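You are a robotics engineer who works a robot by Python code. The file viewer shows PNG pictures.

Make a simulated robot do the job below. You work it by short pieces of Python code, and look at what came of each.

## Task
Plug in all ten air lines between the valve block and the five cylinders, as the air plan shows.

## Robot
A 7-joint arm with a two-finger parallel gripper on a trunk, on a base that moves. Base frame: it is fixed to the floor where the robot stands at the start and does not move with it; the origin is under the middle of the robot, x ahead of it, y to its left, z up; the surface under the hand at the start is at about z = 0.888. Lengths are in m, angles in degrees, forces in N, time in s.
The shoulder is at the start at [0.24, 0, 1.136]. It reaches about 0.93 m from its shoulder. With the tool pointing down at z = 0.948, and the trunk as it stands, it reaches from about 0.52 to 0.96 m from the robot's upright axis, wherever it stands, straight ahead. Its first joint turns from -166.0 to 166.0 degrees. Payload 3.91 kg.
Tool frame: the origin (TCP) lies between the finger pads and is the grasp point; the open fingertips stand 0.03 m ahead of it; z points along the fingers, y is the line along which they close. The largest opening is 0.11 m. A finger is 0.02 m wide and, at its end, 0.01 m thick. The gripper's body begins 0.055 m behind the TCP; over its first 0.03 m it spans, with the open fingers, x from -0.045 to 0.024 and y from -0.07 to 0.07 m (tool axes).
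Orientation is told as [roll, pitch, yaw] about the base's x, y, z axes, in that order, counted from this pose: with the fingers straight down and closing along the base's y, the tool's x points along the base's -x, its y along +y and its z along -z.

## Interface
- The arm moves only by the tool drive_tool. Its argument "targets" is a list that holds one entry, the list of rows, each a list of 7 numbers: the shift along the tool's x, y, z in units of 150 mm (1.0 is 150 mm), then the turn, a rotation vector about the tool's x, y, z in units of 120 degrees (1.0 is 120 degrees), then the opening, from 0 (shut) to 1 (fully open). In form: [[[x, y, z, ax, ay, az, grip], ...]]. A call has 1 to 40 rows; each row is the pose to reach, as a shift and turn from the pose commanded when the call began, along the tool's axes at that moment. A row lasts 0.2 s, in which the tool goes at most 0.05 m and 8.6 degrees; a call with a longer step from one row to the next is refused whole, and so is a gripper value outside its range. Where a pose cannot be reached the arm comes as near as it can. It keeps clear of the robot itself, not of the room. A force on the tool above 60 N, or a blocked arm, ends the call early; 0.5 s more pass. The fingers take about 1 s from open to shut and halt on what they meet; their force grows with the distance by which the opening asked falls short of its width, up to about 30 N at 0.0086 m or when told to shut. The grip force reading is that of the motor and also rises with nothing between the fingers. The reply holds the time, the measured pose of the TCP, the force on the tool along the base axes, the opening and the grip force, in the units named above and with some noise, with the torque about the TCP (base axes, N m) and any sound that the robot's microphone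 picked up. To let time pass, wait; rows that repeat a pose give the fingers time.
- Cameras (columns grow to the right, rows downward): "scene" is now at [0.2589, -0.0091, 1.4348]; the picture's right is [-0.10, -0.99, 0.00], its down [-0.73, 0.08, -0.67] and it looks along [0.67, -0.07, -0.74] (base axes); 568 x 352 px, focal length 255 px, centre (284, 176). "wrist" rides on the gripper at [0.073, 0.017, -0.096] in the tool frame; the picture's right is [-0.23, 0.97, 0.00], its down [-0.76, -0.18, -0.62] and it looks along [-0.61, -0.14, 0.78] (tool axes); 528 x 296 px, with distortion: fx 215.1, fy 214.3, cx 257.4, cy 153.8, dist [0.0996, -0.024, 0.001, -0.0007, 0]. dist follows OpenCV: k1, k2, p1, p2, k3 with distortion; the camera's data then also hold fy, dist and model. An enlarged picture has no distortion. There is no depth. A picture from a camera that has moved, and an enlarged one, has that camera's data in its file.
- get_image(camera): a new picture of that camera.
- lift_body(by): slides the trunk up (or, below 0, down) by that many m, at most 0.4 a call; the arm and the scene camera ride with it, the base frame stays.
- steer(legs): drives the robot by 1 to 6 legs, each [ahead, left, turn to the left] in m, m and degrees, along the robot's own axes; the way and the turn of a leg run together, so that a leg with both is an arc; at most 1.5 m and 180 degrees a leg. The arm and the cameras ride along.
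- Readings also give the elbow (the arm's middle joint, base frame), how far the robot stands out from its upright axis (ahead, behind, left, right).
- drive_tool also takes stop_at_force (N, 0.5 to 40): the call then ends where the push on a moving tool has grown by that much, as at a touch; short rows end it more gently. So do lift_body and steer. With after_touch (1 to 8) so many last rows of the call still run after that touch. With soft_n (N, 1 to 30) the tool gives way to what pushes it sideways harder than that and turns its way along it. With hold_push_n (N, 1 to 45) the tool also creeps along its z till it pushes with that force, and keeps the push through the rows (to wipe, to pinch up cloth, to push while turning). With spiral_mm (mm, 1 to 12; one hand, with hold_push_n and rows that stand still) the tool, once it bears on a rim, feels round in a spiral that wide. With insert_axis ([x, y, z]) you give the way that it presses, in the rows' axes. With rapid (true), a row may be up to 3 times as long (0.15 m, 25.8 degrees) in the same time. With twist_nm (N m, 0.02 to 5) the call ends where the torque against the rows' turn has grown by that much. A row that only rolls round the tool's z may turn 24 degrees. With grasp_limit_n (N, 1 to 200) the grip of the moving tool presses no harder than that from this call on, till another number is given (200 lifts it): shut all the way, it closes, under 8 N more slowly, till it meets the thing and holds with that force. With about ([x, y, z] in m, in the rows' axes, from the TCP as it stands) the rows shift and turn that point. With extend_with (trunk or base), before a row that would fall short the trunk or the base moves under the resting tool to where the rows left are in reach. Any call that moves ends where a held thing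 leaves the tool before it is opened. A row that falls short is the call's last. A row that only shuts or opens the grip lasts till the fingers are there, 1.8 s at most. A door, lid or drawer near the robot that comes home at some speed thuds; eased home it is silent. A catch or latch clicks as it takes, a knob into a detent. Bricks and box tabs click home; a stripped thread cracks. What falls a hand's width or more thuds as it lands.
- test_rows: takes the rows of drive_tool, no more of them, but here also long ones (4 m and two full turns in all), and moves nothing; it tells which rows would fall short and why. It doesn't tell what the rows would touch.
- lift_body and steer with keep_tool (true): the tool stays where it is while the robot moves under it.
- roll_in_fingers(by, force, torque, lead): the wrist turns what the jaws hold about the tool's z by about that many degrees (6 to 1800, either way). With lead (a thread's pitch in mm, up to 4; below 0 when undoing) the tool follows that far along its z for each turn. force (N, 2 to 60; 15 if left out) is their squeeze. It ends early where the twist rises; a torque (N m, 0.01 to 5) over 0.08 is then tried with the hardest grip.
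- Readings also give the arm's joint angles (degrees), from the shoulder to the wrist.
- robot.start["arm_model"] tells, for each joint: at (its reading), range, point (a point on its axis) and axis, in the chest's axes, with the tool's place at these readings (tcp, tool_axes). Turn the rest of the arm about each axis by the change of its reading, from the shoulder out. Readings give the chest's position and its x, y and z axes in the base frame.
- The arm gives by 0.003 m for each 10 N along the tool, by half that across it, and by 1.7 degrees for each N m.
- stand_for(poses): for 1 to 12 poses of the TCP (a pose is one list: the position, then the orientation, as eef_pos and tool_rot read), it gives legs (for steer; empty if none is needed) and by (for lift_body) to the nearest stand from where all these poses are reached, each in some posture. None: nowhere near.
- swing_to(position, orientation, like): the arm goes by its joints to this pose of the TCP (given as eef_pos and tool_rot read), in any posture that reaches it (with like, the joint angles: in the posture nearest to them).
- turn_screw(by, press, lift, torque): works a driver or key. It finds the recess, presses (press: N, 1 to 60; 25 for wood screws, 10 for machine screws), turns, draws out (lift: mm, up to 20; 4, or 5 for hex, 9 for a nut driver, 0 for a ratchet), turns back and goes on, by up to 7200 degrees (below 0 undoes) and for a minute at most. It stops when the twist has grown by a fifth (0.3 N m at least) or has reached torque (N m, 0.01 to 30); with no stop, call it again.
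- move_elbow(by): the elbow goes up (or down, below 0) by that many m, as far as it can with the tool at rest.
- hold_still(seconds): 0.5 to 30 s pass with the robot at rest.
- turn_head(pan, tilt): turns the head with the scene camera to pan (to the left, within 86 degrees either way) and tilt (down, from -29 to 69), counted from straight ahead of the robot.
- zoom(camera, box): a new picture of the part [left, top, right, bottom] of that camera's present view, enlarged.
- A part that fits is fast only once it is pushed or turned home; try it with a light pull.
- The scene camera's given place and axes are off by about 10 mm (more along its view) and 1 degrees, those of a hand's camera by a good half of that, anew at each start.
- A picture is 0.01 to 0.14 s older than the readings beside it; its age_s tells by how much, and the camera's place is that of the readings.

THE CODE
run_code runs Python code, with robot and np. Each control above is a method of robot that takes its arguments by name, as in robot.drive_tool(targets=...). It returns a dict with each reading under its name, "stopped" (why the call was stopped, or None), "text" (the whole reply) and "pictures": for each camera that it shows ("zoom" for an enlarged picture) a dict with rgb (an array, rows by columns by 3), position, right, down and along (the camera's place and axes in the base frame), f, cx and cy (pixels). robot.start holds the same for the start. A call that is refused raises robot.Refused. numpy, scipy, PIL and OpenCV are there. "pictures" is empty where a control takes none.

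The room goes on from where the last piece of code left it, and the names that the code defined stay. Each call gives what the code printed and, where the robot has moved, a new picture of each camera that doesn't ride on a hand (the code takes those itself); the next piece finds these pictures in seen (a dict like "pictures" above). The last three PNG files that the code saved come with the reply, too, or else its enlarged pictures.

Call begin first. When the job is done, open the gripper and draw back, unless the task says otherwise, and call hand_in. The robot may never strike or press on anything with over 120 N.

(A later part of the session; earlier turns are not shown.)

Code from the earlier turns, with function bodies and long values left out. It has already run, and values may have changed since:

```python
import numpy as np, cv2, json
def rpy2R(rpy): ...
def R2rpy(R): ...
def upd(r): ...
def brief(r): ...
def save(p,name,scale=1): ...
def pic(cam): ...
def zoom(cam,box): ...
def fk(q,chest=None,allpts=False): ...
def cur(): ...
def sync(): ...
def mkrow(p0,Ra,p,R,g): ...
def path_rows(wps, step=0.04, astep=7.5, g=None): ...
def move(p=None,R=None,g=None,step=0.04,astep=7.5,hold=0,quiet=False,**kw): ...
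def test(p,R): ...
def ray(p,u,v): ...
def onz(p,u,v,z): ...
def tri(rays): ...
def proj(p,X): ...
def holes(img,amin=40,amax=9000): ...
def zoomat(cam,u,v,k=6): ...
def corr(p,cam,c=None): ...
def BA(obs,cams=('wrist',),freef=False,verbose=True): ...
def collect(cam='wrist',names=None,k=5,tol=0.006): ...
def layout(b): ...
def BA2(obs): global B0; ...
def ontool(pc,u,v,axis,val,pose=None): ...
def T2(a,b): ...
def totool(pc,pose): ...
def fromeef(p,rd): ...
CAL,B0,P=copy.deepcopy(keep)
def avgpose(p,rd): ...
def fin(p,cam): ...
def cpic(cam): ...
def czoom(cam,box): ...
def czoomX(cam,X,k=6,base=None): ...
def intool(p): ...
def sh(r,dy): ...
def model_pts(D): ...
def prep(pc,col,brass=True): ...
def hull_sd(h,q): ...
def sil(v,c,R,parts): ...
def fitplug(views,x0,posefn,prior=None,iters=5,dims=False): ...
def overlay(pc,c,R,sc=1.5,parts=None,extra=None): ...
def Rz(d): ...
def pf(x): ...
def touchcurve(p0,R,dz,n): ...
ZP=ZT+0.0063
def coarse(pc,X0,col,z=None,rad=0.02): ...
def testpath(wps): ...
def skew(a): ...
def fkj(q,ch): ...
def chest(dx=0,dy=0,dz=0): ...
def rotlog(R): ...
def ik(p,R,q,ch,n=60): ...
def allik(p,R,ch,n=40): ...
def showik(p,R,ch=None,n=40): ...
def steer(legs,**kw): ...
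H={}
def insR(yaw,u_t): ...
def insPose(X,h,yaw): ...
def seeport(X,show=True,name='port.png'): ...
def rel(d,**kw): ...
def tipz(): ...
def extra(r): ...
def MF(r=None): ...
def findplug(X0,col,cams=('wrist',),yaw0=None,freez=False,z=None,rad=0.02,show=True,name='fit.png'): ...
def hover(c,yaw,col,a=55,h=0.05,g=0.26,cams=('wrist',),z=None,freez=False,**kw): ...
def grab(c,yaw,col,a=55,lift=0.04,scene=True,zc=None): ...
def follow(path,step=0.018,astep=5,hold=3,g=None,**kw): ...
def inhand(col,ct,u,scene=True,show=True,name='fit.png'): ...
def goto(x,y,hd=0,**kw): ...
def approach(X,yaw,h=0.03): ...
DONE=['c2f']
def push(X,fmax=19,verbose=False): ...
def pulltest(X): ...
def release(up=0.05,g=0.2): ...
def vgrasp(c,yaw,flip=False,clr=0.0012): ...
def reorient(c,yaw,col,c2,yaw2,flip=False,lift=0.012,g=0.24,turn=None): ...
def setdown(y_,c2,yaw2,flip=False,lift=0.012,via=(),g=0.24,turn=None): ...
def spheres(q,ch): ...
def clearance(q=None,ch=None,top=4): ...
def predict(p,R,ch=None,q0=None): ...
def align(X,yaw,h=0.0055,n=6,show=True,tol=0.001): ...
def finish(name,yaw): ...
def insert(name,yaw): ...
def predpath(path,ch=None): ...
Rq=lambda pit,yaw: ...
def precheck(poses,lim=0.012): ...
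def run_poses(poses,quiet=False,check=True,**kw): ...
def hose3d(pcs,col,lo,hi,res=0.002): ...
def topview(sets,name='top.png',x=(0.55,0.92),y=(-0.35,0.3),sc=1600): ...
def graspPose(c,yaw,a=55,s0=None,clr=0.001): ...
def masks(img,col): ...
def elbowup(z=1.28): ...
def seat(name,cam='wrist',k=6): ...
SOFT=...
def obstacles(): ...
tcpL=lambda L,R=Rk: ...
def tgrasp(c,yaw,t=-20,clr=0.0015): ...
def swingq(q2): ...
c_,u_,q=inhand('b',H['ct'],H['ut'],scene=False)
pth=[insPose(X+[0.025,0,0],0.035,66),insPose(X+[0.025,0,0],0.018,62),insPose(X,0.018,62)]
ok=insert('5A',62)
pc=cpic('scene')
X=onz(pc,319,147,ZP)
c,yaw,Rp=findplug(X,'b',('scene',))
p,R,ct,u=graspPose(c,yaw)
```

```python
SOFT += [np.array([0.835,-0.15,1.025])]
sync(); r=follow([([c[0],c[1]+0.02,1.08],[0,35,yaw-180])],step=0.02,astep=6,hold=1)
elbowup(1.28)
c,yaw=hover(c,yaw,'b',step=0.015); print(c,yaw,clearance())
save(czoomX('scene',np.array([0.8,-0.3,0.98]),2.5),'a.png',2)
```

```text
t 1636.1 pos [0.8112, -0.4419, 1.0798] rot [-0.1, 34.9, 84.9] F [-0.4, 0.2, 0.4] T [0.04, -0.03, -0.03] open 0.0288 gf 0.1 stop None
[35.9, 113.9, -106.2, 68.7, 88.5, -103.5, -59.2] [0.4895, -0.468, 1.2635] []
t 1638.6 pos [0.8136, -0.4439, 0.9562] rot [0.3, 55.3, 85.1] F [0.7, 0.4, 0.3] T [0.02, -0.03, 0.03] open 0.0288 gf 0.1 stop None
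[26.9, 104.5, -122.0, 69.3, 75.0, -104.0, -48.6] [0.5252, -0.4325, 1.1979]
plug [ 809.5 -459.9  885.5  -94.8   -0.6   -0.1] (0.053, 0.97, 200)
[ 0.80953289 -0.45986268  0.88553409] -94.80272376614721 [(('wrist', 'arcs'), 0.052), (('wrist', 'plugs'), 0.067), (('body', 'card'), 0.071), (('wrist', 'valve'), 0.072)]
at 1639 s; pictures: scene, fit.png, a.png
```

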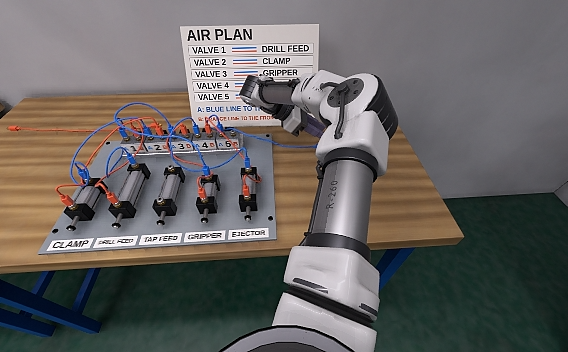

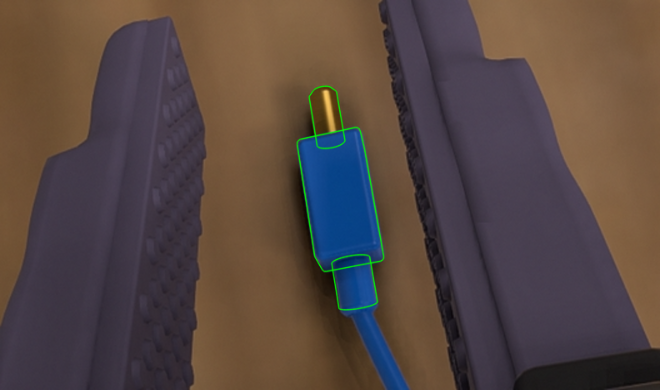

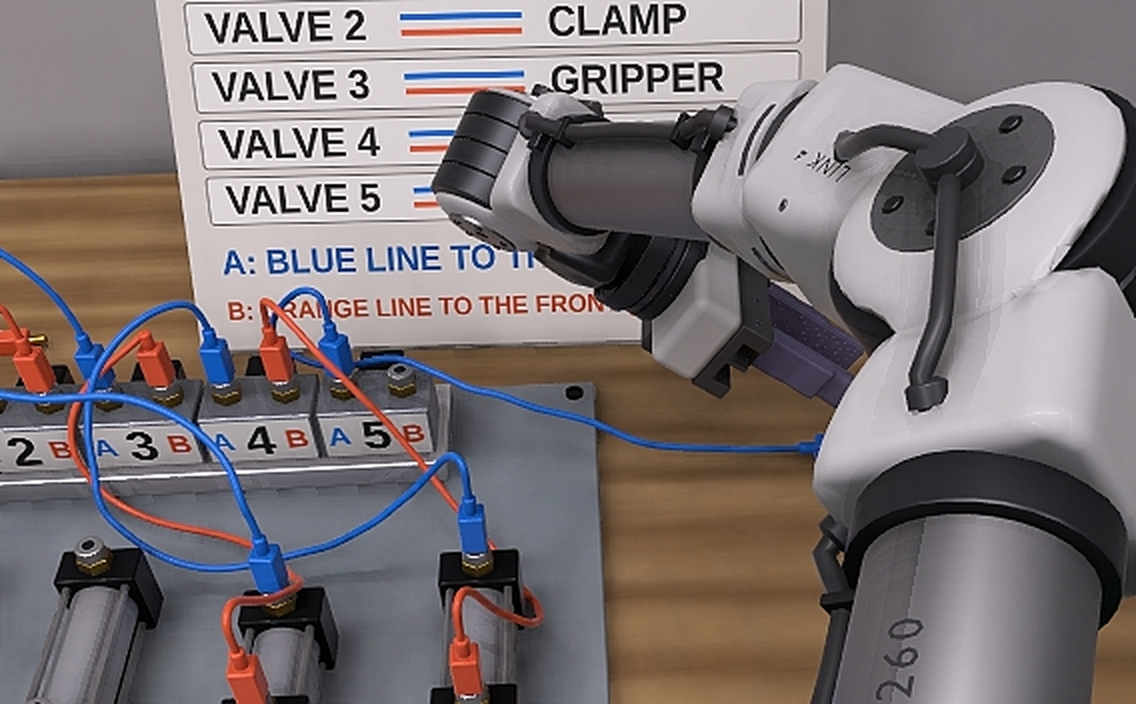

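```python
ok=grab(c,yaw,'b',scene=False); print(ok,H)
pth=[([0.80,-0.41,1.06],[0,20,85]),([0.78,-0.33,1.20],[0,-10,72]),([0.74,-0.22,1.25],[0,-25,40]),([0.68,-0.11,1.21],[0,-35,8])]
predpath(pth)
if ok:
    sync(); r=follow(pth,step=0.015,astep=5,hold=2)
    save(czoomX('scene',np.array([0.76,-0.12,1.02]),2.2),'a.png',2); save(cpic('wrist'),'c.png',2)
```

```text
t 1640.9 pos [0.8126, -0.4427, 0.9069] rot [0.3, 54.8, 85.6] F [-0.4, 0.6, 0.5] T [0.02, 0.01, 0.0] open 0.0288 gf 0.0 stop None
  at [1.7 0.4 1.3]
t 1642.5 pos [0.8125, -0.4428, 0.9074] rot [-0.6, 54.8, 84.8] F [0.1, -0.1, 1.0] T [-0.05, 0.0, -0.01] open 0.0117 gf 30.0 stop None
t 1643.7 pos [0.8118, -0.4427, 0.9462] rot [-0.6, 54.8, 85.0] F [-0.1, 0.5, 0.7] T [-0.03, 0.02, 0.01] open 0.0117 gf 30.3 stop None
inhand d [1.3 0.9 1. ] ang [ 0.  -1.3 -0.9] (0.045, 0.92, 84)
True {'c': array([-0.00549751,  0.00085305,  0.02630196]), 'u': array([ 0.55531854, -0.01557524,  0.83149187]), 'col': 'b', 'ct': array([-0.00680565,  0.        ,  0.02532174]), 'ut': array([0.57357644, 0.        , 0.81915204])}
  predict True [  41.  111.  -99.   73.   96. -100.  -56.] [ 0.48 -0.49  1.25] [(('body', 'card'), 0.124), (('body', 'arcs'), 0.165), (('wrist', 'card'), 0.166), (('flange', 'card'), 0.17)]
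  predict True [  44.  115.  -80.   68.  117. -100.  -41.] [ 0.46 -0.5   1.28] [(('body', 'card'), 0.199), (('box', 'card'), 0.243), (('body', 'arcs'), 0.25), (('flange', 'card'), 0.255)]
  predict True [ 50. 122. -74.  88. 120. -80.   7.] [ 0.42 -0.51  1.32] [(('body', 'arcs'), 0.248), (('box', 'arcs'), 0.278), (('cam', 'arcs'), 0.288), (('body', 'card'), 0.29)]
  predict True [ 41. 124. -72. 109.  95. -80.  69.] [ 0.44 -0.46  1.33] [(('body', 'arcs'), 0.183), (('box', 'arcs'), 0.203), (('cam', 'arcs'), 0.216), (('flange', 'arcs'), 0.224)]
t 1651.7 pos [0.6825, -0.1081, 1.2102] rot [0.2, -34.8, 7.7] F [0.0, 0.1, -0.9] T [0.01, 0.04, 0.0] open 0.0117 gf 29.5 stop None
[34.3, 110.9, -64.9, 108.0, 85.1, -94.1, 68.7] [0.4908, -0.4572, 1.2664] []
at 1652 s; pictures: scene, fit.png, a.png, c.png
```

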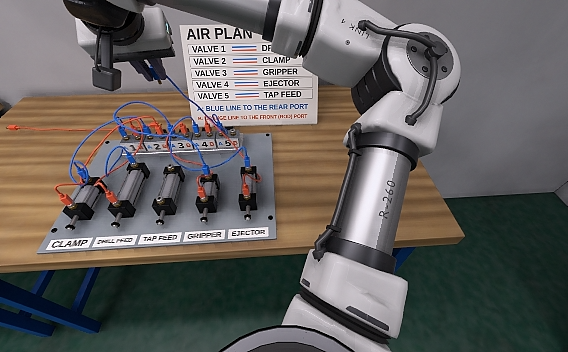

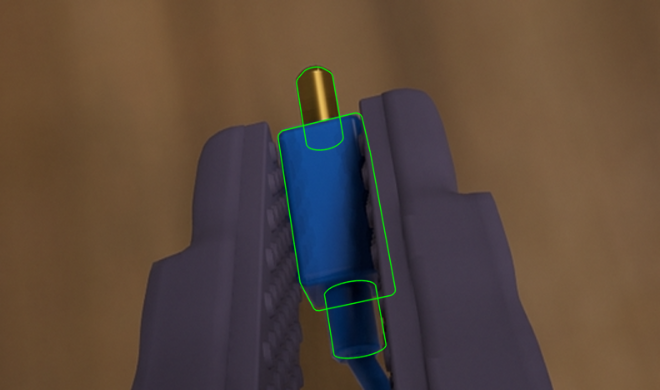

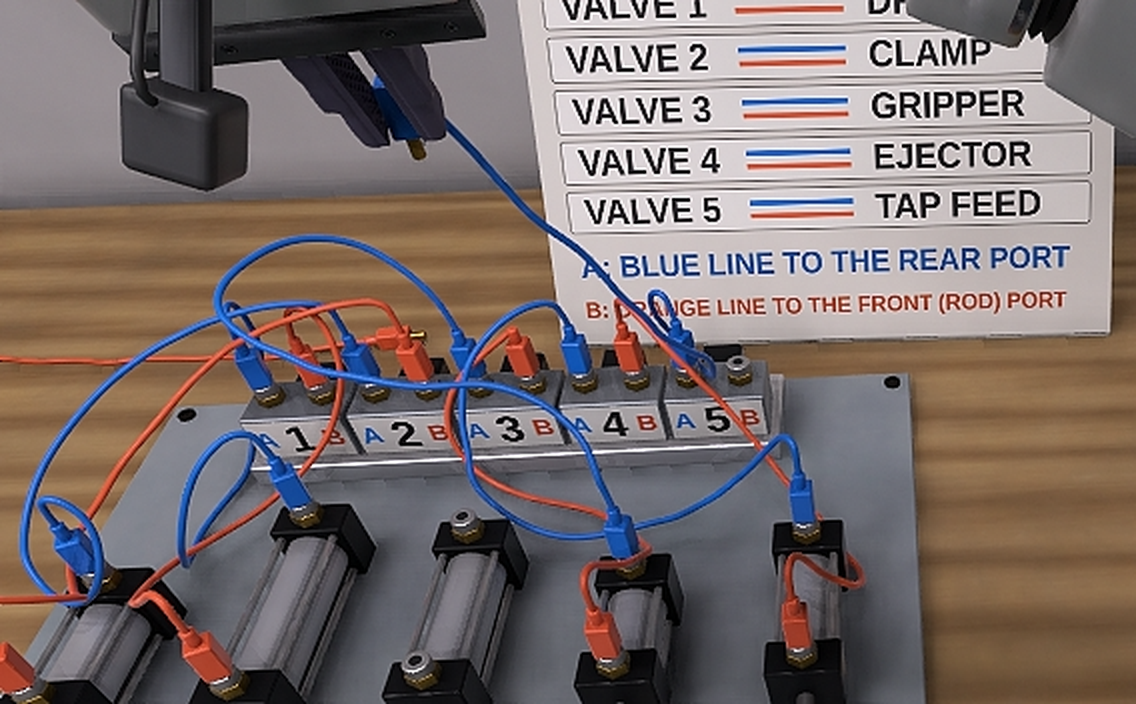

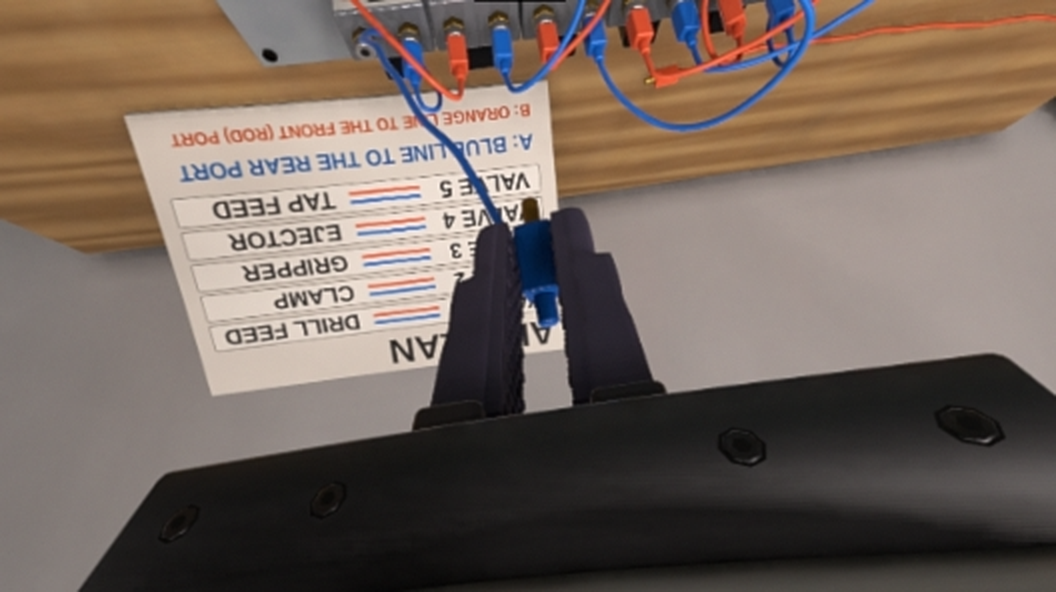

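```python
pth=[([0.75,-0.24,1.23],[0,-35,15]),([0.83,-0.27,1.24],[0,-35,15]),([0.885,-0.20,1.26],[0,-35,10]),([0.875,-0.11,1.28],[0,-35,5])]
predpath(pth)
sync(); r=follow(pth,step=0.01,astep=5,hold=2,stop_at_force=4)
save(czoomX('scene',np.array([0.82,-0.15,1.08]),2.2),'a.png',2)
```

```text
predict True [ 48. 104. -60. 100.  87. -90.  40.] [ 0.45 -0.53  1.23] [(('body', 'arcs'), 0.225), (('cam', 'arcs'), 0.242), (('elbow', 'table'), 0.269), (('box', 'arcs'), 0.271)]
  predict True [ 42. 105. -63.  82.  85. -88.  28.] [ 0.48 -0.51  1.23] [(('body', 'card'), 0.232), (('box', 'card'), 0.241), (('cam', 'arcs'), 0.254), (('body', 'arcs'), 0.26)]
  predict True [ 26. 110. -69.  63.  81. -87.  29.] [ 0.52 -0.41  1.26] [(('body', 'card'), 0.207), (('box', 'card'), 0.217), (('elbow', 'arcs'), 0.232), (('upper', 'arcs'), 0.241)]
  predict True [ 13. 114. -73.  55.  78. -90.  38.] [ 0.52 -0.34  1.28] [(('elbow', 'arcs'), 0.215), (('upper', 'arcs'), 0.225), (('body', 'card'), 0.235), (('cam', 'arcs'), 0.235)]
t 1669.6 pos [0.875, -0.1083, 1.279] rot [-0.5, -34.8, 5.5] F [0.1, 0.7, -0.8] T [-0.03, -0.02, -0.03] open 0.0117 gf 30.5 stop None
[12.6, 113.4, -72.2, 55.6, 77.2, -90.7, 38.1] [0.5258, -0.3355, 1.2774] []
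at 1670 s; pictures: scene, a.png
```

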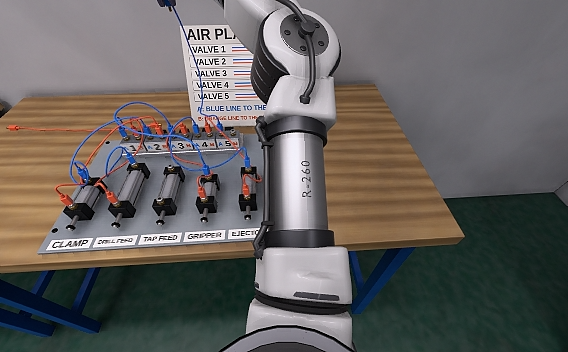

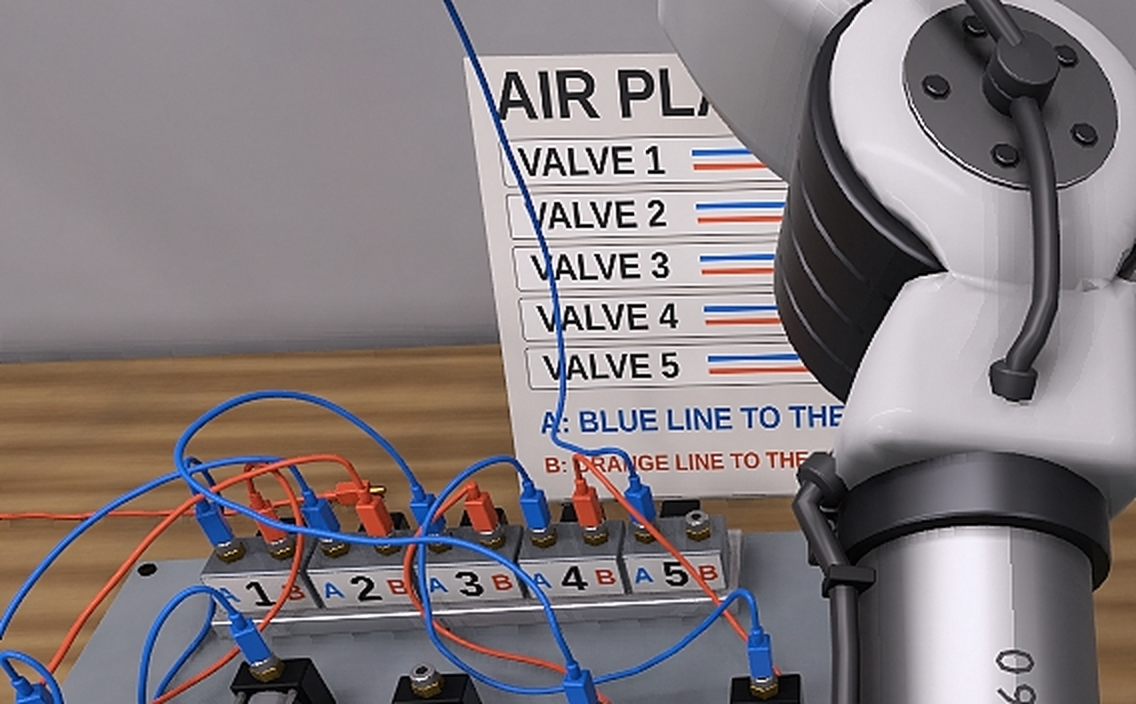

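```python
X=P['c3r']
sync(); r=follow([([0.78,-0.04,1.26],[0,-35,0]),([0.66,-0.045,1.18],[0,-35,0])],step=0.012,astep=5,hold=1)
r=goto(-0.06,-0.22,keep_tool=True); sync(); elbowup(1.3)
pth=[insPose(X+[-0.05,0,0],0.12,0),insPose(X+[-0.045,0,0],0.045,0),insPose(X,0.03,0),insPose(X,-0.011,0)]
predpath(pth)
r=follow(pth[:2],step=0.01,astep=4,hold=2)
save(cpic('wrist'),'c.png',2); save(czoomX('scene',np.array([0.72,-0.07,1.0]),2.5),'a.png',2)
```

```text
t 1674.6 pos [0.6617, -0.0454, 1.1799] rot [0.4, -35.1, -0.3] F [-0.6, -0.4, 0.3] T [0.0, 0.02, -0.01] open 0.0117 gf 29.6 stop None
[21.8, 108.2, -68.6, 107.6, 78.4, -102.2, 84.3] [0.5251, -0.3915, 1.2489] []
t 1676.8 pos [0.6599, -0.0458, 1.1786] rot [0.3, -35.2, -0.6] F [-0.1, 0.6, 0.1] T [0.03, 0.0, 0.01] open 0.0117 gf 29.8 stop None
[-0.0632, -0.2197, -0.4] [0.0779, -0.2224, 1.1246]
elbow [37.8, 116.4, -71.7, 111.8, 86.8, -88.6, 78.8] [0.4488, -0.3917, 1.2923]
  predict True [ 39. 112. -77. 121.  82. -85.  86.] [ 0.46 -0.4   1.27] [(('body', 'arcs'), 0.113), (('box', 'arcs'), 0.121), (('flange', 'arcs'), 0.156), (('body', 'plugs'), 0.165)]
  predict True [ 37. 108. -86. 124.  73. -81.  91.] [ 0.47 -0.4   1.24] [(('box', 'arcs'), 0.066), (('body', 'arcs'), 0.067), (('body', 'plugs'), 0.093), (('flange', 'arcs'), 0.106)]
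  predict True [ 35. 106. -90. 117.  70. -78.  86.] [ 0.48 -0.4   1.22] [(('body', 'arcs'), 0.026), (('box', 'arcs'), 0.027), (('flange', 'arcs'), 0.061), (('body', 'plugs'), 0.082)]
  predict True [ 34. 103. -94. 117.  65. -76.  89.] [ 0.49 -0.4   1.2 ] [(('body', 'arcs'), 0.016), (('box', 'arcs'), 0.022), (('flange', 'arcs'), 0.047), (('body', 'plugs'), 0.049)]
t 1681.4 pos [0.645, -0.0463, 1.032] rot [1.3, -33.6, -0.6] F [-0.1, 0.4, -1.0] T [-0.04, 0.02, 0.02] open 0.0117 gf 30.2 stop None
[36.8, 99.5, -82.6, 123.9, 68.3, -88.3, 88.1] [0.4834, -0.407, 1.1902] []
at 1681 s; pictures: scene, c.png, a.png
```

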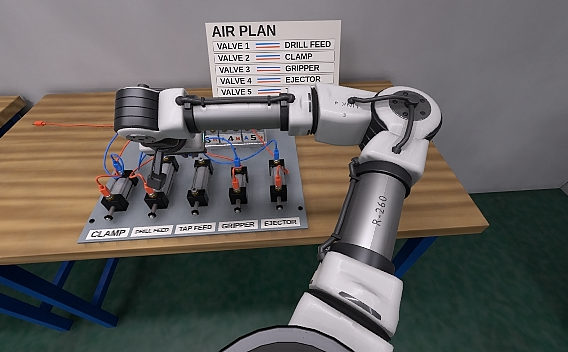

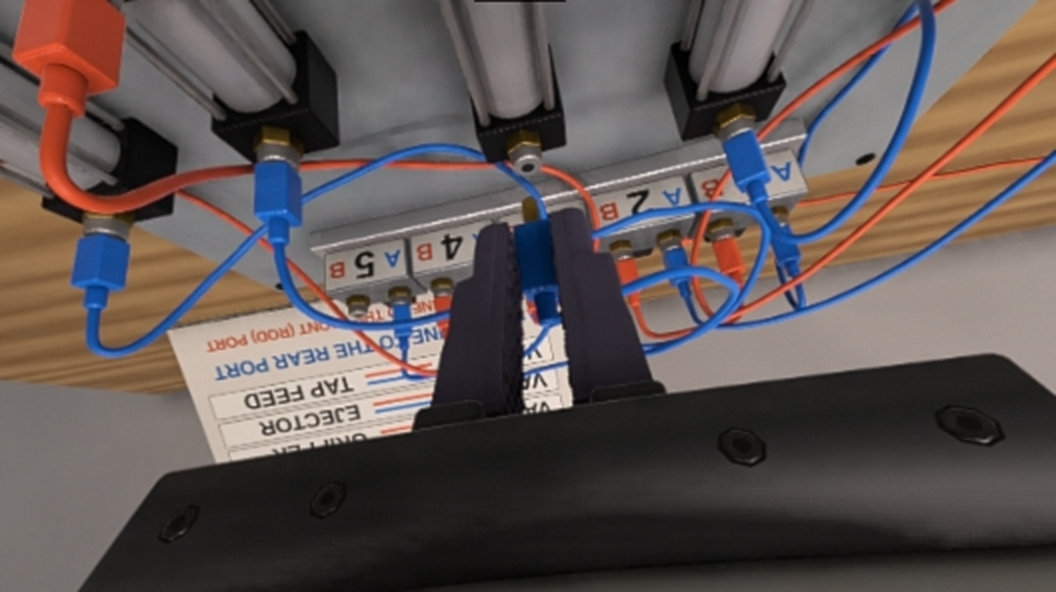

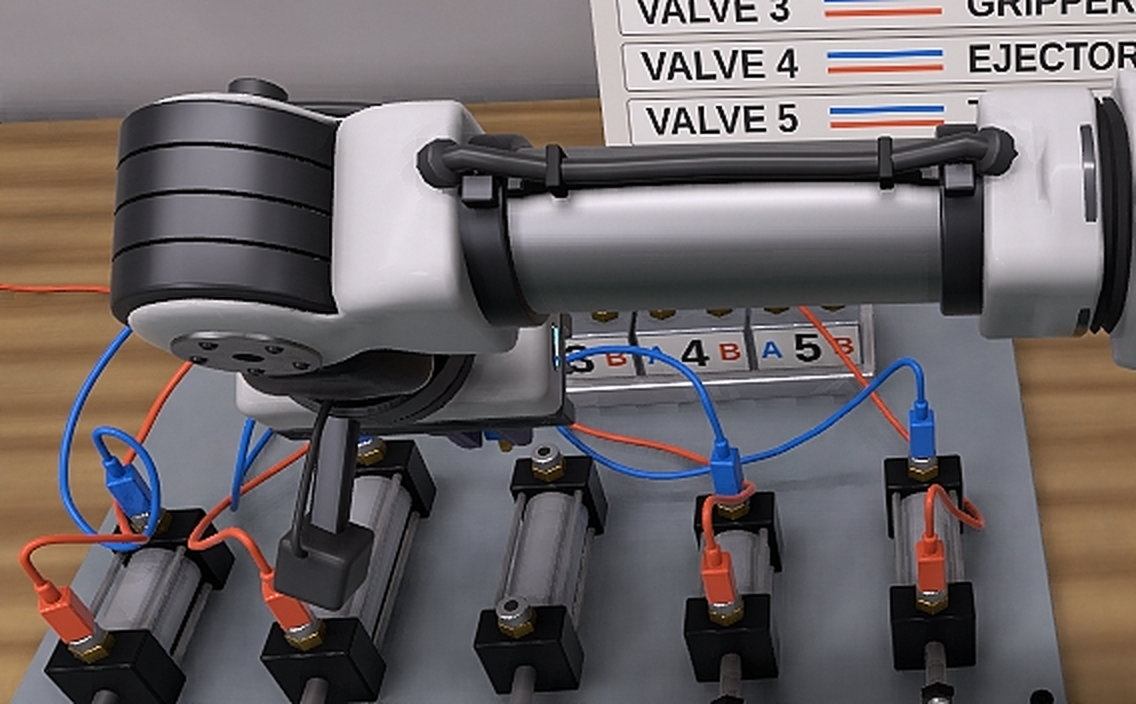

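```python
sync(); r=follow([insPose(X+[-0.03,0,0],0.028,0),insPose(X,0.026,0)],step=0.004,astep=3,hold=3,stop_at_force=4)
c_,u_,q=inhand('b',H['ct'],H['ut'],scene=False); print(c_-H['c'],u_-H['u'])
o=seeport(X,name='p0.png'); save(cpic('wrist'),'c.png',2)
```

```text
t 1685.0 pos [0.6899, -0.046, 1.0118] rot [0.7, -33.6, -0.3] F [-0.7, -0.9, 1.1] T [-0.02, 0.01, 0.0] open 0.0117 gf 29.4 stop None
[35.1, 98.3, -85.8, 116.6, 66.0, -84.8, 83.1] [0.4913, -0.3983, 1.179] []
inhand d [1.3 1.1 1. ] ang [-0.7 -0.6 -0.4] (0.032, 0.87, 89)
[-0.00001301  0.00028868 -0.00001194] [ 0.00991617  0.00856143 -0.00659156]
tip-port (along,lat,up) mm [ 0.4  0.5 25.1] elev 39
seen-port (along,lat) mm -1.1 0.4 axes [12.6 18.7]
at 1685 s; pictures: scene, fit.png, p0.png, c.png
```

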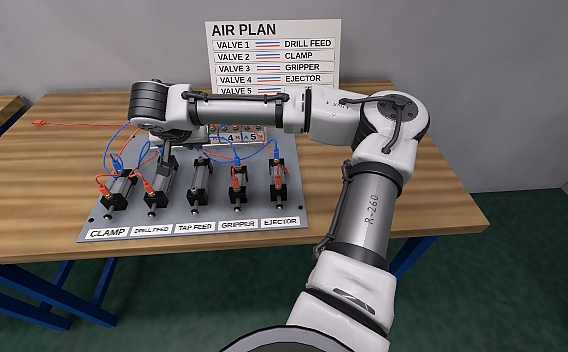

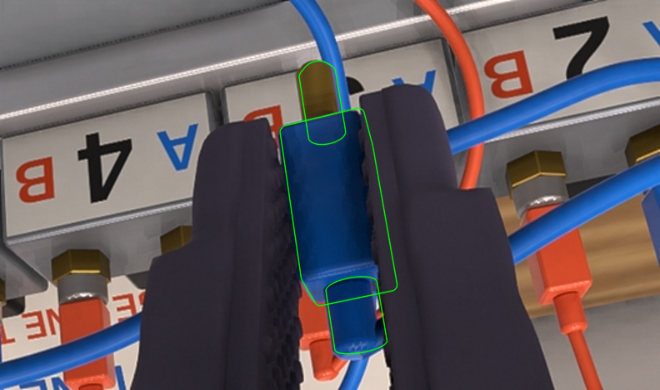

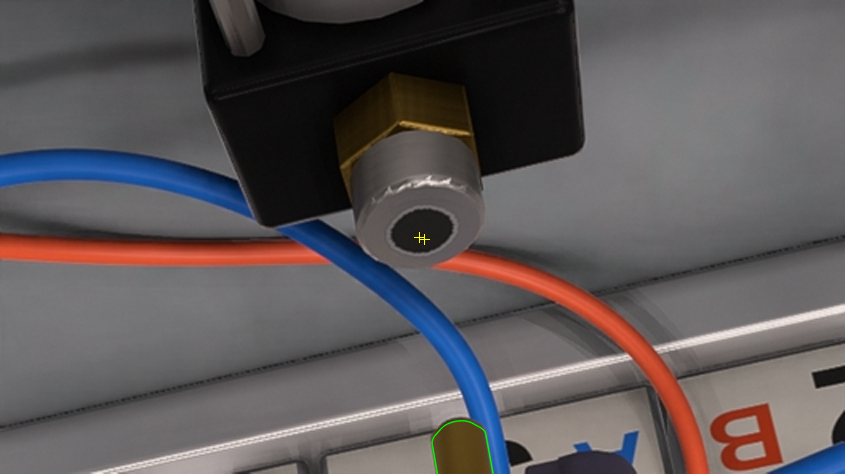

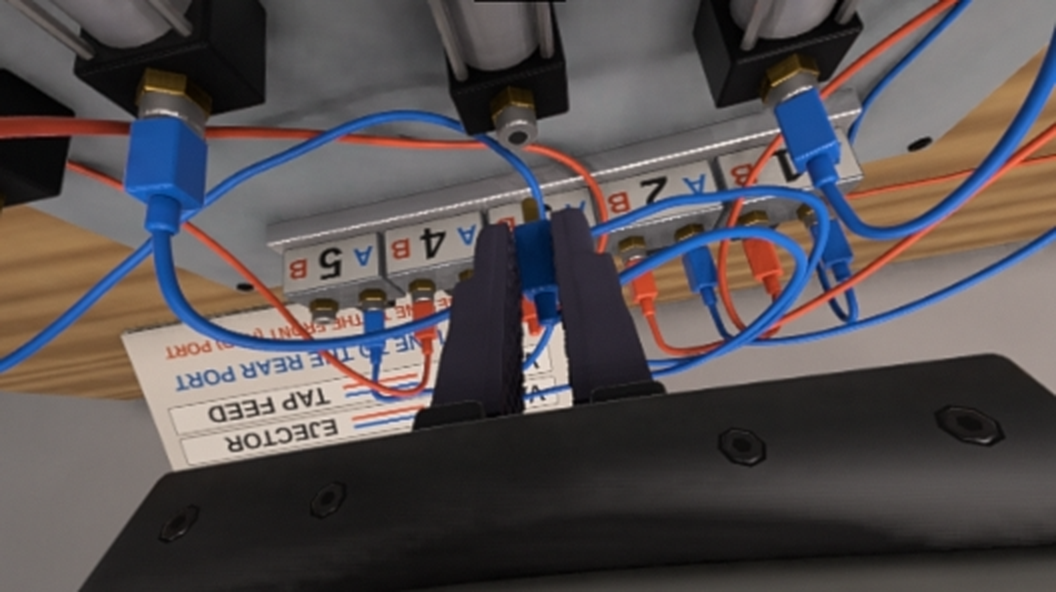

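```python
H.update(c=(c_+H['c'])/2,u=(u_+H['u'])/np.linalg.norm(u_+H['u']))
ok=insert('c3r',0); print(ok,DONE)
if ok:
    r=release()
    sync(); r=follow([([0.60,-0.05,1.14],[0,-30,0]),([0.62,-0.10,1.28],[0,-15,0])],step=0.02,astep=7,hold=2,g=0.26)
    save(cpic('wrist'),'c.png',2); save(czoomX('scene',np.array([0.74,-0.07,0.97]),2.4),'a.png',2)
```

```text
tip-port (along,lat,up) mm [ 0.2  0.7 25.1] elev 39
seen-port (along,lat) mm -1.1 0.4 axes [12.8 18.8]
tip-port (along,lat,up) mm [-0.3 -2.3  7.1] elev 34
seen-port (along,lat) mm 1.4 -1.9 axes [11.1 19.7]
  err mm [ 1.   0.3 -1.6] ang 0.43
tip-port (along,lat,up) mm [ 0.6 -1.   6.2] elev 33
seen-port (along,lat) mm -0.9 -0.4 axes [11.1 19.8]
  err mm [-1.1  0.7 -0.7] ang 0.5
tip-port (along,lat,up) mm [-1.1 -0.9  5. ] elev 33
seen-port (along,lat) mm -1.9 -0.4 axes [11.  19.7]
  err mm [0.2 0.5 0.5] ang 0.5
   -12.0 [-0.88 -0.56  8.95] ['heard: snap']
push [(4.5, -0.5), (1.9, -0.3), (-0.7, 0.7), (-0.7, 1.8), (-3.2, 3.7), (-5.1, 5.0), (-5.9, 7.2), (-6.8, 9.4), (-7.1, 11.1), (-12.0, 9.0), (-12.1, 11.9), (-12.2, 15.3), (-12.2, 19.4)] snap True F [-0.98 -1.95 19.37] tip [  0.2  -0.7 -12.2]
tip-port (along,lat,up) mm [  0.3  -0.7 -12.2] elev 26
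hole not seen
pull True [-2.76  0.62 -2.96] moved 0.2 []
True ['c2f', '1A', 'c2r', '1B', 'c1f', 'c1r', '2A', '2B', 'c4r', '3A', 'c4f', '3B', 'c5r', '4A', 'c5f', '4B', '5A', 'c3r']
t 1708.0 pos [0.6446, -0.0479, 1.0458] rot [1.0, -34.2, -1.0] F [0.1, 0.7, 0.6] T [-0.01, 0.0, 0.01] open 0.0218 gf 0.1 stop None
t 1711.2 pos [0.6207, -0.1015, 1.2815] rot [-0.2, -15.0, 0.5] F [0.0, -0.4, -0.7] T [0.01, 0.03, -0.03] open 0.029 gf 0.0 stop None
[36.3, 115.3, -56.1, 93.9, 105.8, -113.2, 66.0] [0.4518, -0.3857, 1.2937] []
at 1711 s; pictures: scene, port.png, c.png, a.png
```

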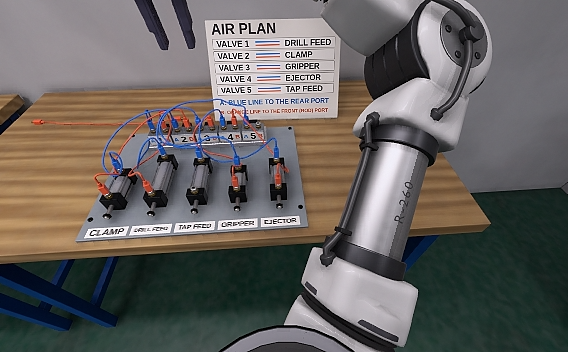

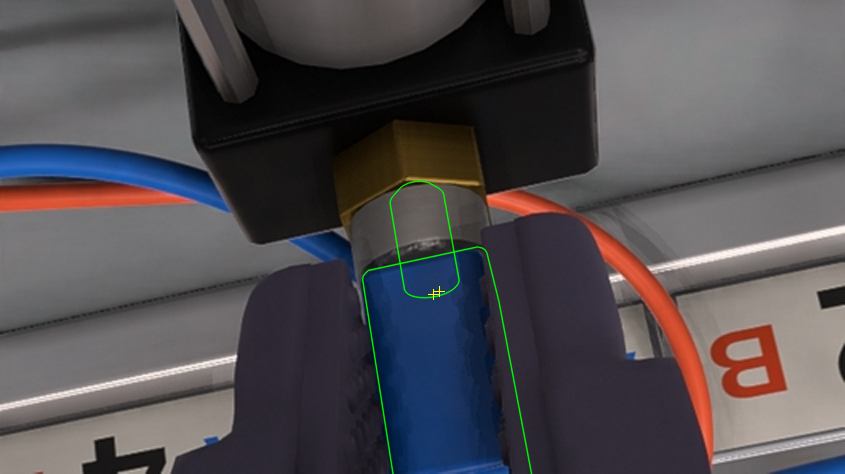

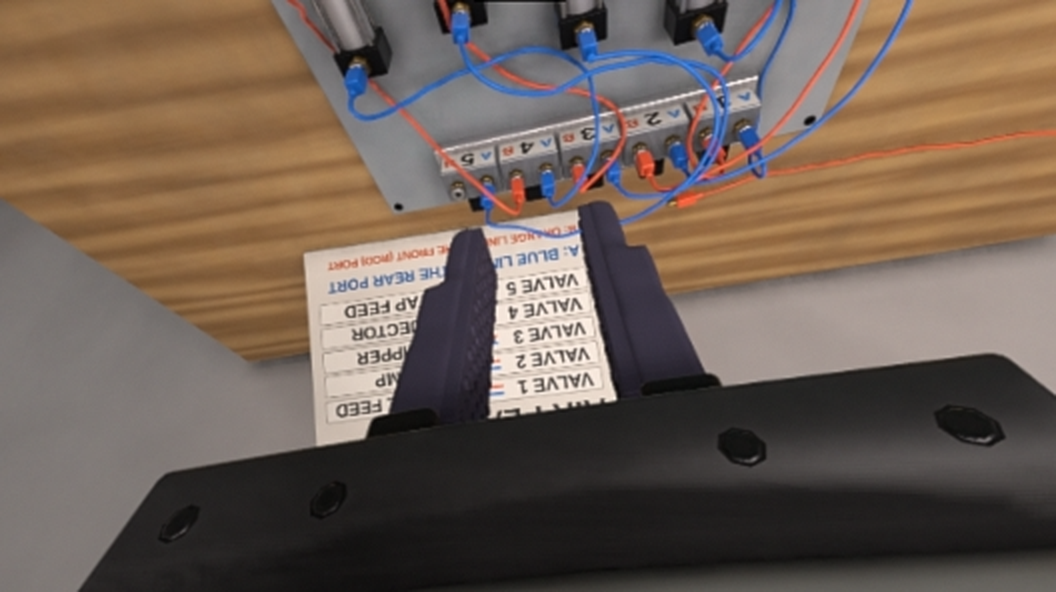

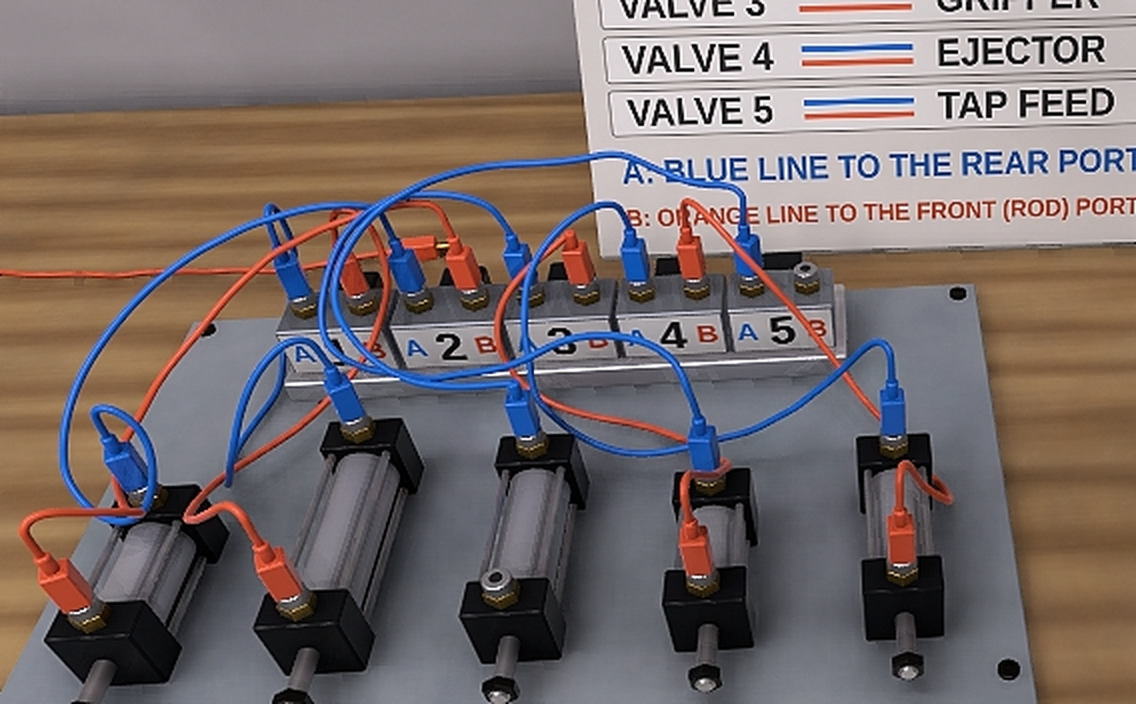

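```python
SOFT += [np.array([0.84,-0.09,1.07]),np.array([0.82,0.0,1.08]),np.array([0.76,0.06,1.04]),np.array([0.72,0.02,1.0])]
sync(); r=follow([([0.68,-0.20,1.26],[0,0,-45]),([0.70,-0.26,1.24],[0,12,-88])],step=0.03,astep=8,hold=1,g=0.26)
r=goto(-0.02,0.58); r=goto(0.10,0.59); sync(); elbowup(1.36); print(cur()[0])
pc=cpic('scene'); save(pc,'a.png',2)
c,yaw,Rp=findplug(np.array([0.999,0.55,ZP]),'o',('scene',)); print(c,yaw)
p,R,ct,u=graspPose(c,yaw)
predpath([([0.95,0.53,1.12],[0,35,yaw-180]),(p+[0,0,0.05],R),(p,R)])
```

```text
t 1714.1 pos [0.698, -0.2583, 1.2367] rot [0.0, 12.2, -88.5] F [0.1, 0.0, 0.6] T [0.01, 0.01, -0.01] open 0.029 gf 0.1 stop None
[49.8, 114.1, -69.6, 74.2, 120.6, -108.0, 125.3] [0.4106, -0.4464, 1.2763] []
t 1720.8 pos [0.7295, 0.5668, 1.2377] rot [-0.1, 12.1, -86.7] F [-0.2, 0.6, 0.2] T [0.02, -0.05, 0.02] open 0.029 gf 0.1 stop None
[-0.0322, 0.5803, 1.4] [0.1081, 0.5873, 1.1194]
t 1722.3 pos [0.8632, 0.5575, 1.2366] rot [-0.1, 12.1, -88.0] F [0.2, -0.2, 0.0] T [-0.01, -0.01, 0.0] open 0.029 gf 0.2 stop None
[0.1009, 0.5948, 0.1] [0.2421, 0.591, 1.1198]
elbow [52.4, 123.2, -80.9, 74.0, 131.7, -100.5, 119.4] [0.5532, 0.3781, 1.32]
[0.8636 0.5575 1.237 ]
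plug [1000.   550.7  885.9   85.7   -0.2    0.3] (0.073, 0.88, 224)
[1.00003056 0.5506838  0.8859324 ] 85.66428995334252
  predict True [ 50. 104. -84.  64. 133. -88. 113.] [0.59 0.35 1.21] [(('elbow', 'arcs'), 0.198), (('elbow', 'plugs'), 0.219), (('upper', 'table'), 0.221), (('upper', 'arcs'), 0.226)]
  predict True [ 44.  83. -84.  50. 135. -82.  95.] [0.62 0.37 1.08] [(('body', 'table'), 0.092), (('flange', 'table'), 0.108), (('fore', 'arcs'), 0.113), (('elbow', 'table'), 0.12)]
  predict True [ 43.  79. -85.  47. 134. -81.  92.] [0.63 0.38 1.06] [(('body', 'table'), 0.042), (('flange', 'table'), 0.058), (('wrist', 'table'), 0.076), (('fore', 'table'), 0.095)]
at 1723 s; pictures: scene, a.png, fit.png
```

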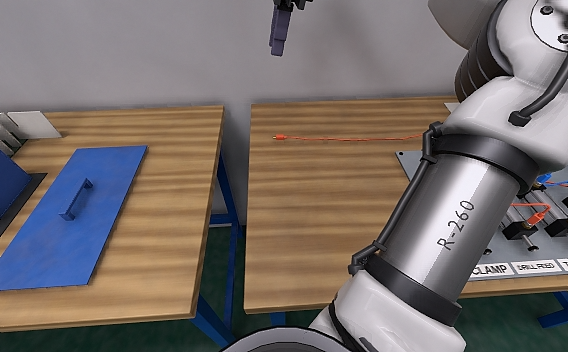

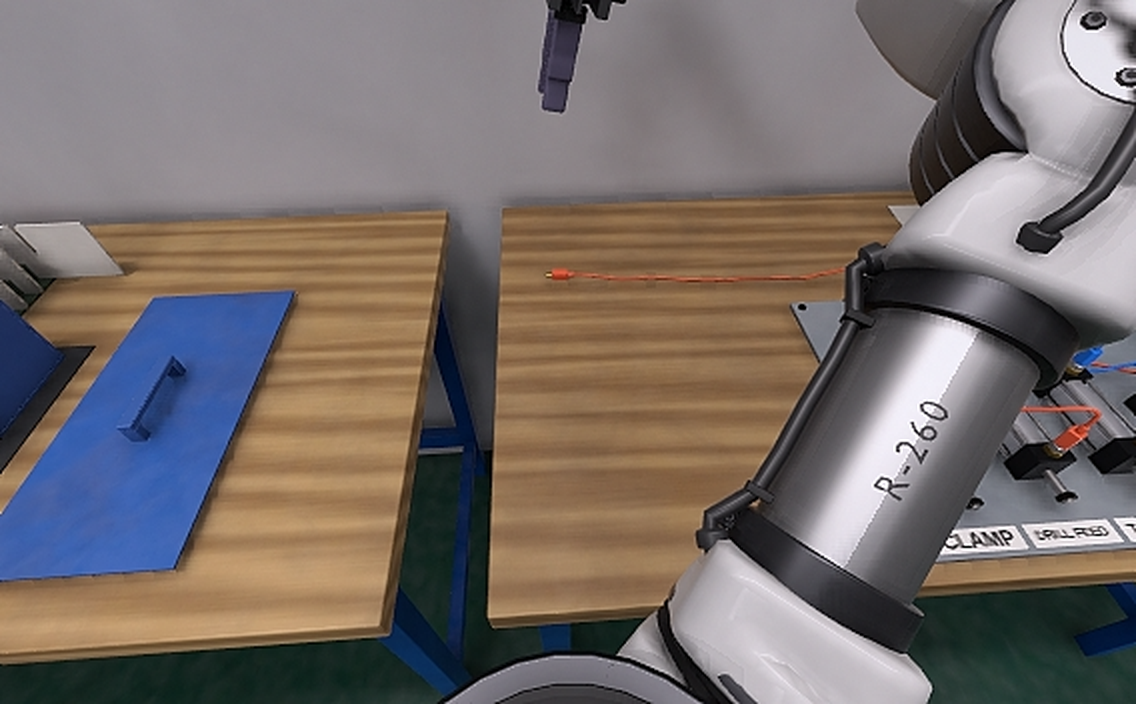

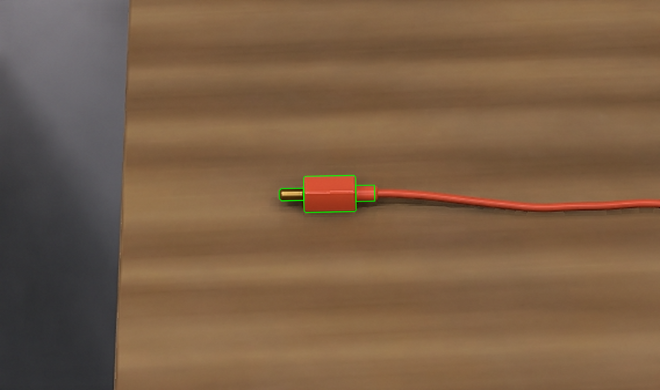

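```python
sync(); r=follow([([0.95,0.53,1.12],[0,35,yaw-180])],step=0.025,astep=7,hold=1)
elbowup(1.27)
predpath([(p+[0,0,0.05],R),(p,R)])
c,yaw=hover(c,yaw,'o',step=0.02); print(c,yaw,clearance())
ok=grab(c,yaw,'o',scene=False); print(ok,H)
path=[([0.99,0.53,1.06],[0,20,-92]),([0.98,0.49,1.18],[0,-20,-75]),([0.96,0.47,1.30],[0,-50,-50]),([0.93,0.48,1.42],[0,-72,-22]),([0.89,0.53,1.50],[0,-85,0])]
predpath(path)
```

```text
t 1725.1 pos [0.9513, 0.5295, 1.1213] rot [-0.2, 34.9, -94.4] F [0.1, 0.2, 0.5] T [-0.02, 0.0, 0.02] open 0.029 gf 0.1 stop None
[48.7, 99.2, -76.1, 63.6, 124.7, -92.5, 116.2] [0.6017, 0.3486, 1.1838] []
elbow [48.7, 116.5, -104.3, 63.7, 153.7, -81.1, 103.3] [0.5818, 0.3706, 1.2704]
  predict True [  44.   92. -104.   50.  157.  -77.   88.] [0.63 0.37 1.12] [(('body', 'table'), 0.092), (('flange', 'table'), 0.108), (('wrist', 'table'), 0.126), (('fore', 'arcs'), 0.131)]
  predict True [  42.   88. -105.   47.  156.  -76.   84.] [0.63 0.38 1.1 ] [(('body', 'table'), 0.042), (('flange', 'table'), 0.058), (('wrist', 'table'), 0.076), (('fore', 'table'), 0.101)]
t 1729.1 pos [0.9973, 0.5352, 0.9554] rot [0.3, 55.1, -94.2] F [-0.3, -0.8, 0.1] T [-0.04, 0.01, 0.01] open 0.029 gf 0.0 stop None
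[44.6, 84.4, -87.3, 50.5, 138.8, -80.8, 94.5] [0.6218, 0.3667, 1.0883]
plug [998.4 551.3 885.8  85.3  -0.8   0.1] (0.079, 0.87, 197)
[0.99843731 0.55128582 0.8858473 ] 85.33839964719033 [(('body', 'table'), 0.092), (('flange', 'table'), 0.108), (('fore', 'arcs'), 0.114), (('wrist', 'table'), 0.126)]
t 1731.5 pos [0.9979, 0.5364, 0.9055] rot [0.3, 55.0, -94.8] F [0.6, 0.0, 1.0] T [0.02, 0.02, 0.04] open 0.029 gf 0.0 stop None
  at [ 0.8  1.9 -0.1]
t 1732.9 pos [0.9979, 0.5363, 0.9055] rot [-0.3, 55.1, -95.0] F [1.1, -0.5, -0.1] T [0.0, 0.02, 0.03] open 0.0121 gf 30.0 stop None
t 1734.0 pos [0.9972, 0.535, 0.9441] rot [-0.3, 55.1, -95.0] F [-0.3, -0.4, -1.2] T [-0.02, 0.0, 0.02] open 0.0121 gf 29.6 stop None
inhand d [-1.   0.5 -0.6] ang [ 0.7  0.5 -0.1] (0.021, 0.88, 95)
True {'c': array([-0.0077587 ,  0.00050914,  0.02476465]), 'u': array([ 0.58048932, -0.00238084,  0.81426438]), 'col': 'o', 'ct': array([-0.00680565,  0.        ,  0.02532174]), 'ut': array([0.57357644, 0.        , 0.81915204])}
  predict True [ 40. 106. -97.  55. 126. -88. 107.] [0.63 0.4  1.22] [(('upper', 'table'), 0.204), (('body', 'table'), 0.222), (('elbow', 'arcs'), 0.24), (('fore', 'arcs'), 0.256)]
  predict True [  32.  124. -107.   56.  107.  -98.   93.] [0.62 0.46 1.31] [(('upper', 'table'), 0.233), (('body', 'table'), 0.342), (('elbow', 'arcs'), 0.347), (('elbow', 'table'), 0.352)]
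  predict True [ 47. 124. -81.  78.  72. -98.  78.] [0.57 0.4  1.33] [(('upper', 'table'), 0.278), (('elbow', 'arcs'), 0.32), (('upper', 'arcs'), 0.335), (('elbow', 'plugs'), 0.344)]
  predict True [ 64. 123. -61.  93.  63. -77.  61.] [0.5  0.34 1.33] [(('upper', 'table'), 0.28), (('elbow', 'arcs'), 0.304), (('upper', 'arcs'), 0.32), (('elbow', 'plugs'), 0.328)]
  predict True [ 68. 117. -48.  97.  66. -62.  49.] [0.48 0.32 1.31] [(('elbow', 'arcs'), 0.279), (('upper', 'arcs'), 0.297), (('elbow', 'plugs'), 0.303), (('upper', 'table'), 0.306)]
at 1734 s; pictures: scene, fit.png
```

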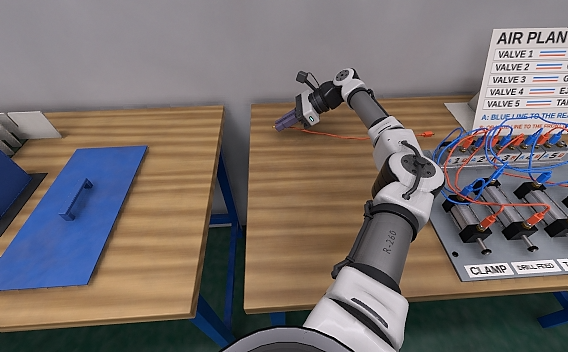

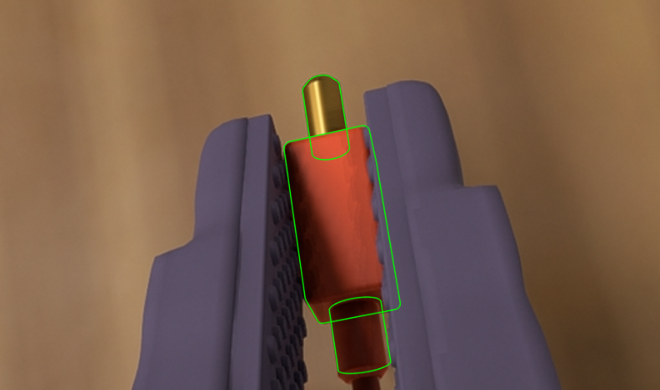

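```python
sync(); r=follow(path[:3],step=0.018,astep=6,hold=1)
r=follow(path[3:],step=0.015,astep=6,hold=3)
r=upd(robot.hold_still(seconds=1.0))
save(cpic('scene'),'a.png',2)
r=goto(-0.28,0.59); r=goto(-0.28,-0.47); sync()
r=goto(-0.10,-0.47); sync(); print(cur()[0])
save(cpic('scene'),'b.png',2)
path2=[([0.74,-0.62,1.47],[0,-78,8]),([0.755,-0.73,1.40],[0,-66,18]),([0.755,-0.73,1.37],[0,-62,20])]
predpath(path2,ch=chest(0.08,0))
```

```text
t 1739.1 pos [0.9602, 0.4711, 1.3012] rot [-0.4, -50.0, -49.9] F [-0.9, -0.2, 0.1] T [0.03, 0.03, 0.0] open 0.0121 gf 29.9 stop None
[44.8, 118.6, -74.7, 77.3, 64.2, -103.4, 75.3] [0.5877, 0.397, 1.2978] []
t 1743.3 pos [0.8895, 0.5323, 1.5019] rot [-2.5, -85.3, 2.3] F [0.2, 0.0, -0.4] T [-0.03, 0.0, 0.0] open 0.0121 gf 30.4 stop None
[56.9, 108.5, -39.9, 96.7, 56.6, -73.6, 41.9] [0.5427, 0.3251, 1.2567] []
t 1747.7 pos [0.5028, 0.524, 1.5007] rot [-2.2, -85.2, 1.7] F [0.3, 0.1, -0.4] T [-0.01, -0.01, 0.02] open 0.0121 gf 30.5 stop None
[-0.2882, 0.5902, -0.4] [-0.1451, 0.5921, 1.118]
t 1756.2 pos [0.5097, -0.5476, 1.5003] rot [-2.3, -85.3, 2.0] F [0.0, 0.1, -0.1] T [0.02, 0.02, -0.02] open 0.0121 gf 29.9 stop None
[-0.2813, -0.4882, -0.4] [-0.1372, -0.4845, 1.1169]
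t 1758.1 pos [0.6929, -0.5188, 1.5009] rot [-2.6, -85.2, 3.1] F [0.4, 0.2, -1.1] T [0.01, 0.05, -0.02] open 0.0121 gf 29.7 stop None
[-0.0971, -0.4672, 0.7] [0.0432, -0.4638, 1.117]
[ 0.6929 -0.5188  1.5009]
  predict True [ 66. 100. -32.  95.  74. -75.  22.] [ 0.39 -0.77  1.21] [(('fore', 'table'), 0.38), (('upper', 'arcs'), 0.406), (('upper', 'plugs'), 0.415), (('upper', 'cyl'), 0.423)]
  predict True [ 67.  95. -31.  78.  88. -83.  -5.] [ 0.38 -0.78  1.18] [(('upper', 'arcs'), 0.407), (('upper', 'plugs'), 0.416), (('upper', 'cyl'), 0.422), (('fore', 'table'), 0.432)]
  predict True [ 68.  93. -32.  79.  90. -86.  -7.] [ 0.38 -0.78  1.17] [(('upper', 'arcs'), 0.407), (('upper', 'plugs'), 0.415), (('upper', 'cyl'), 0.421), (('body', 'card'), 0.446)]
at 1758 s; pictures: scene, a.png, b.png
```

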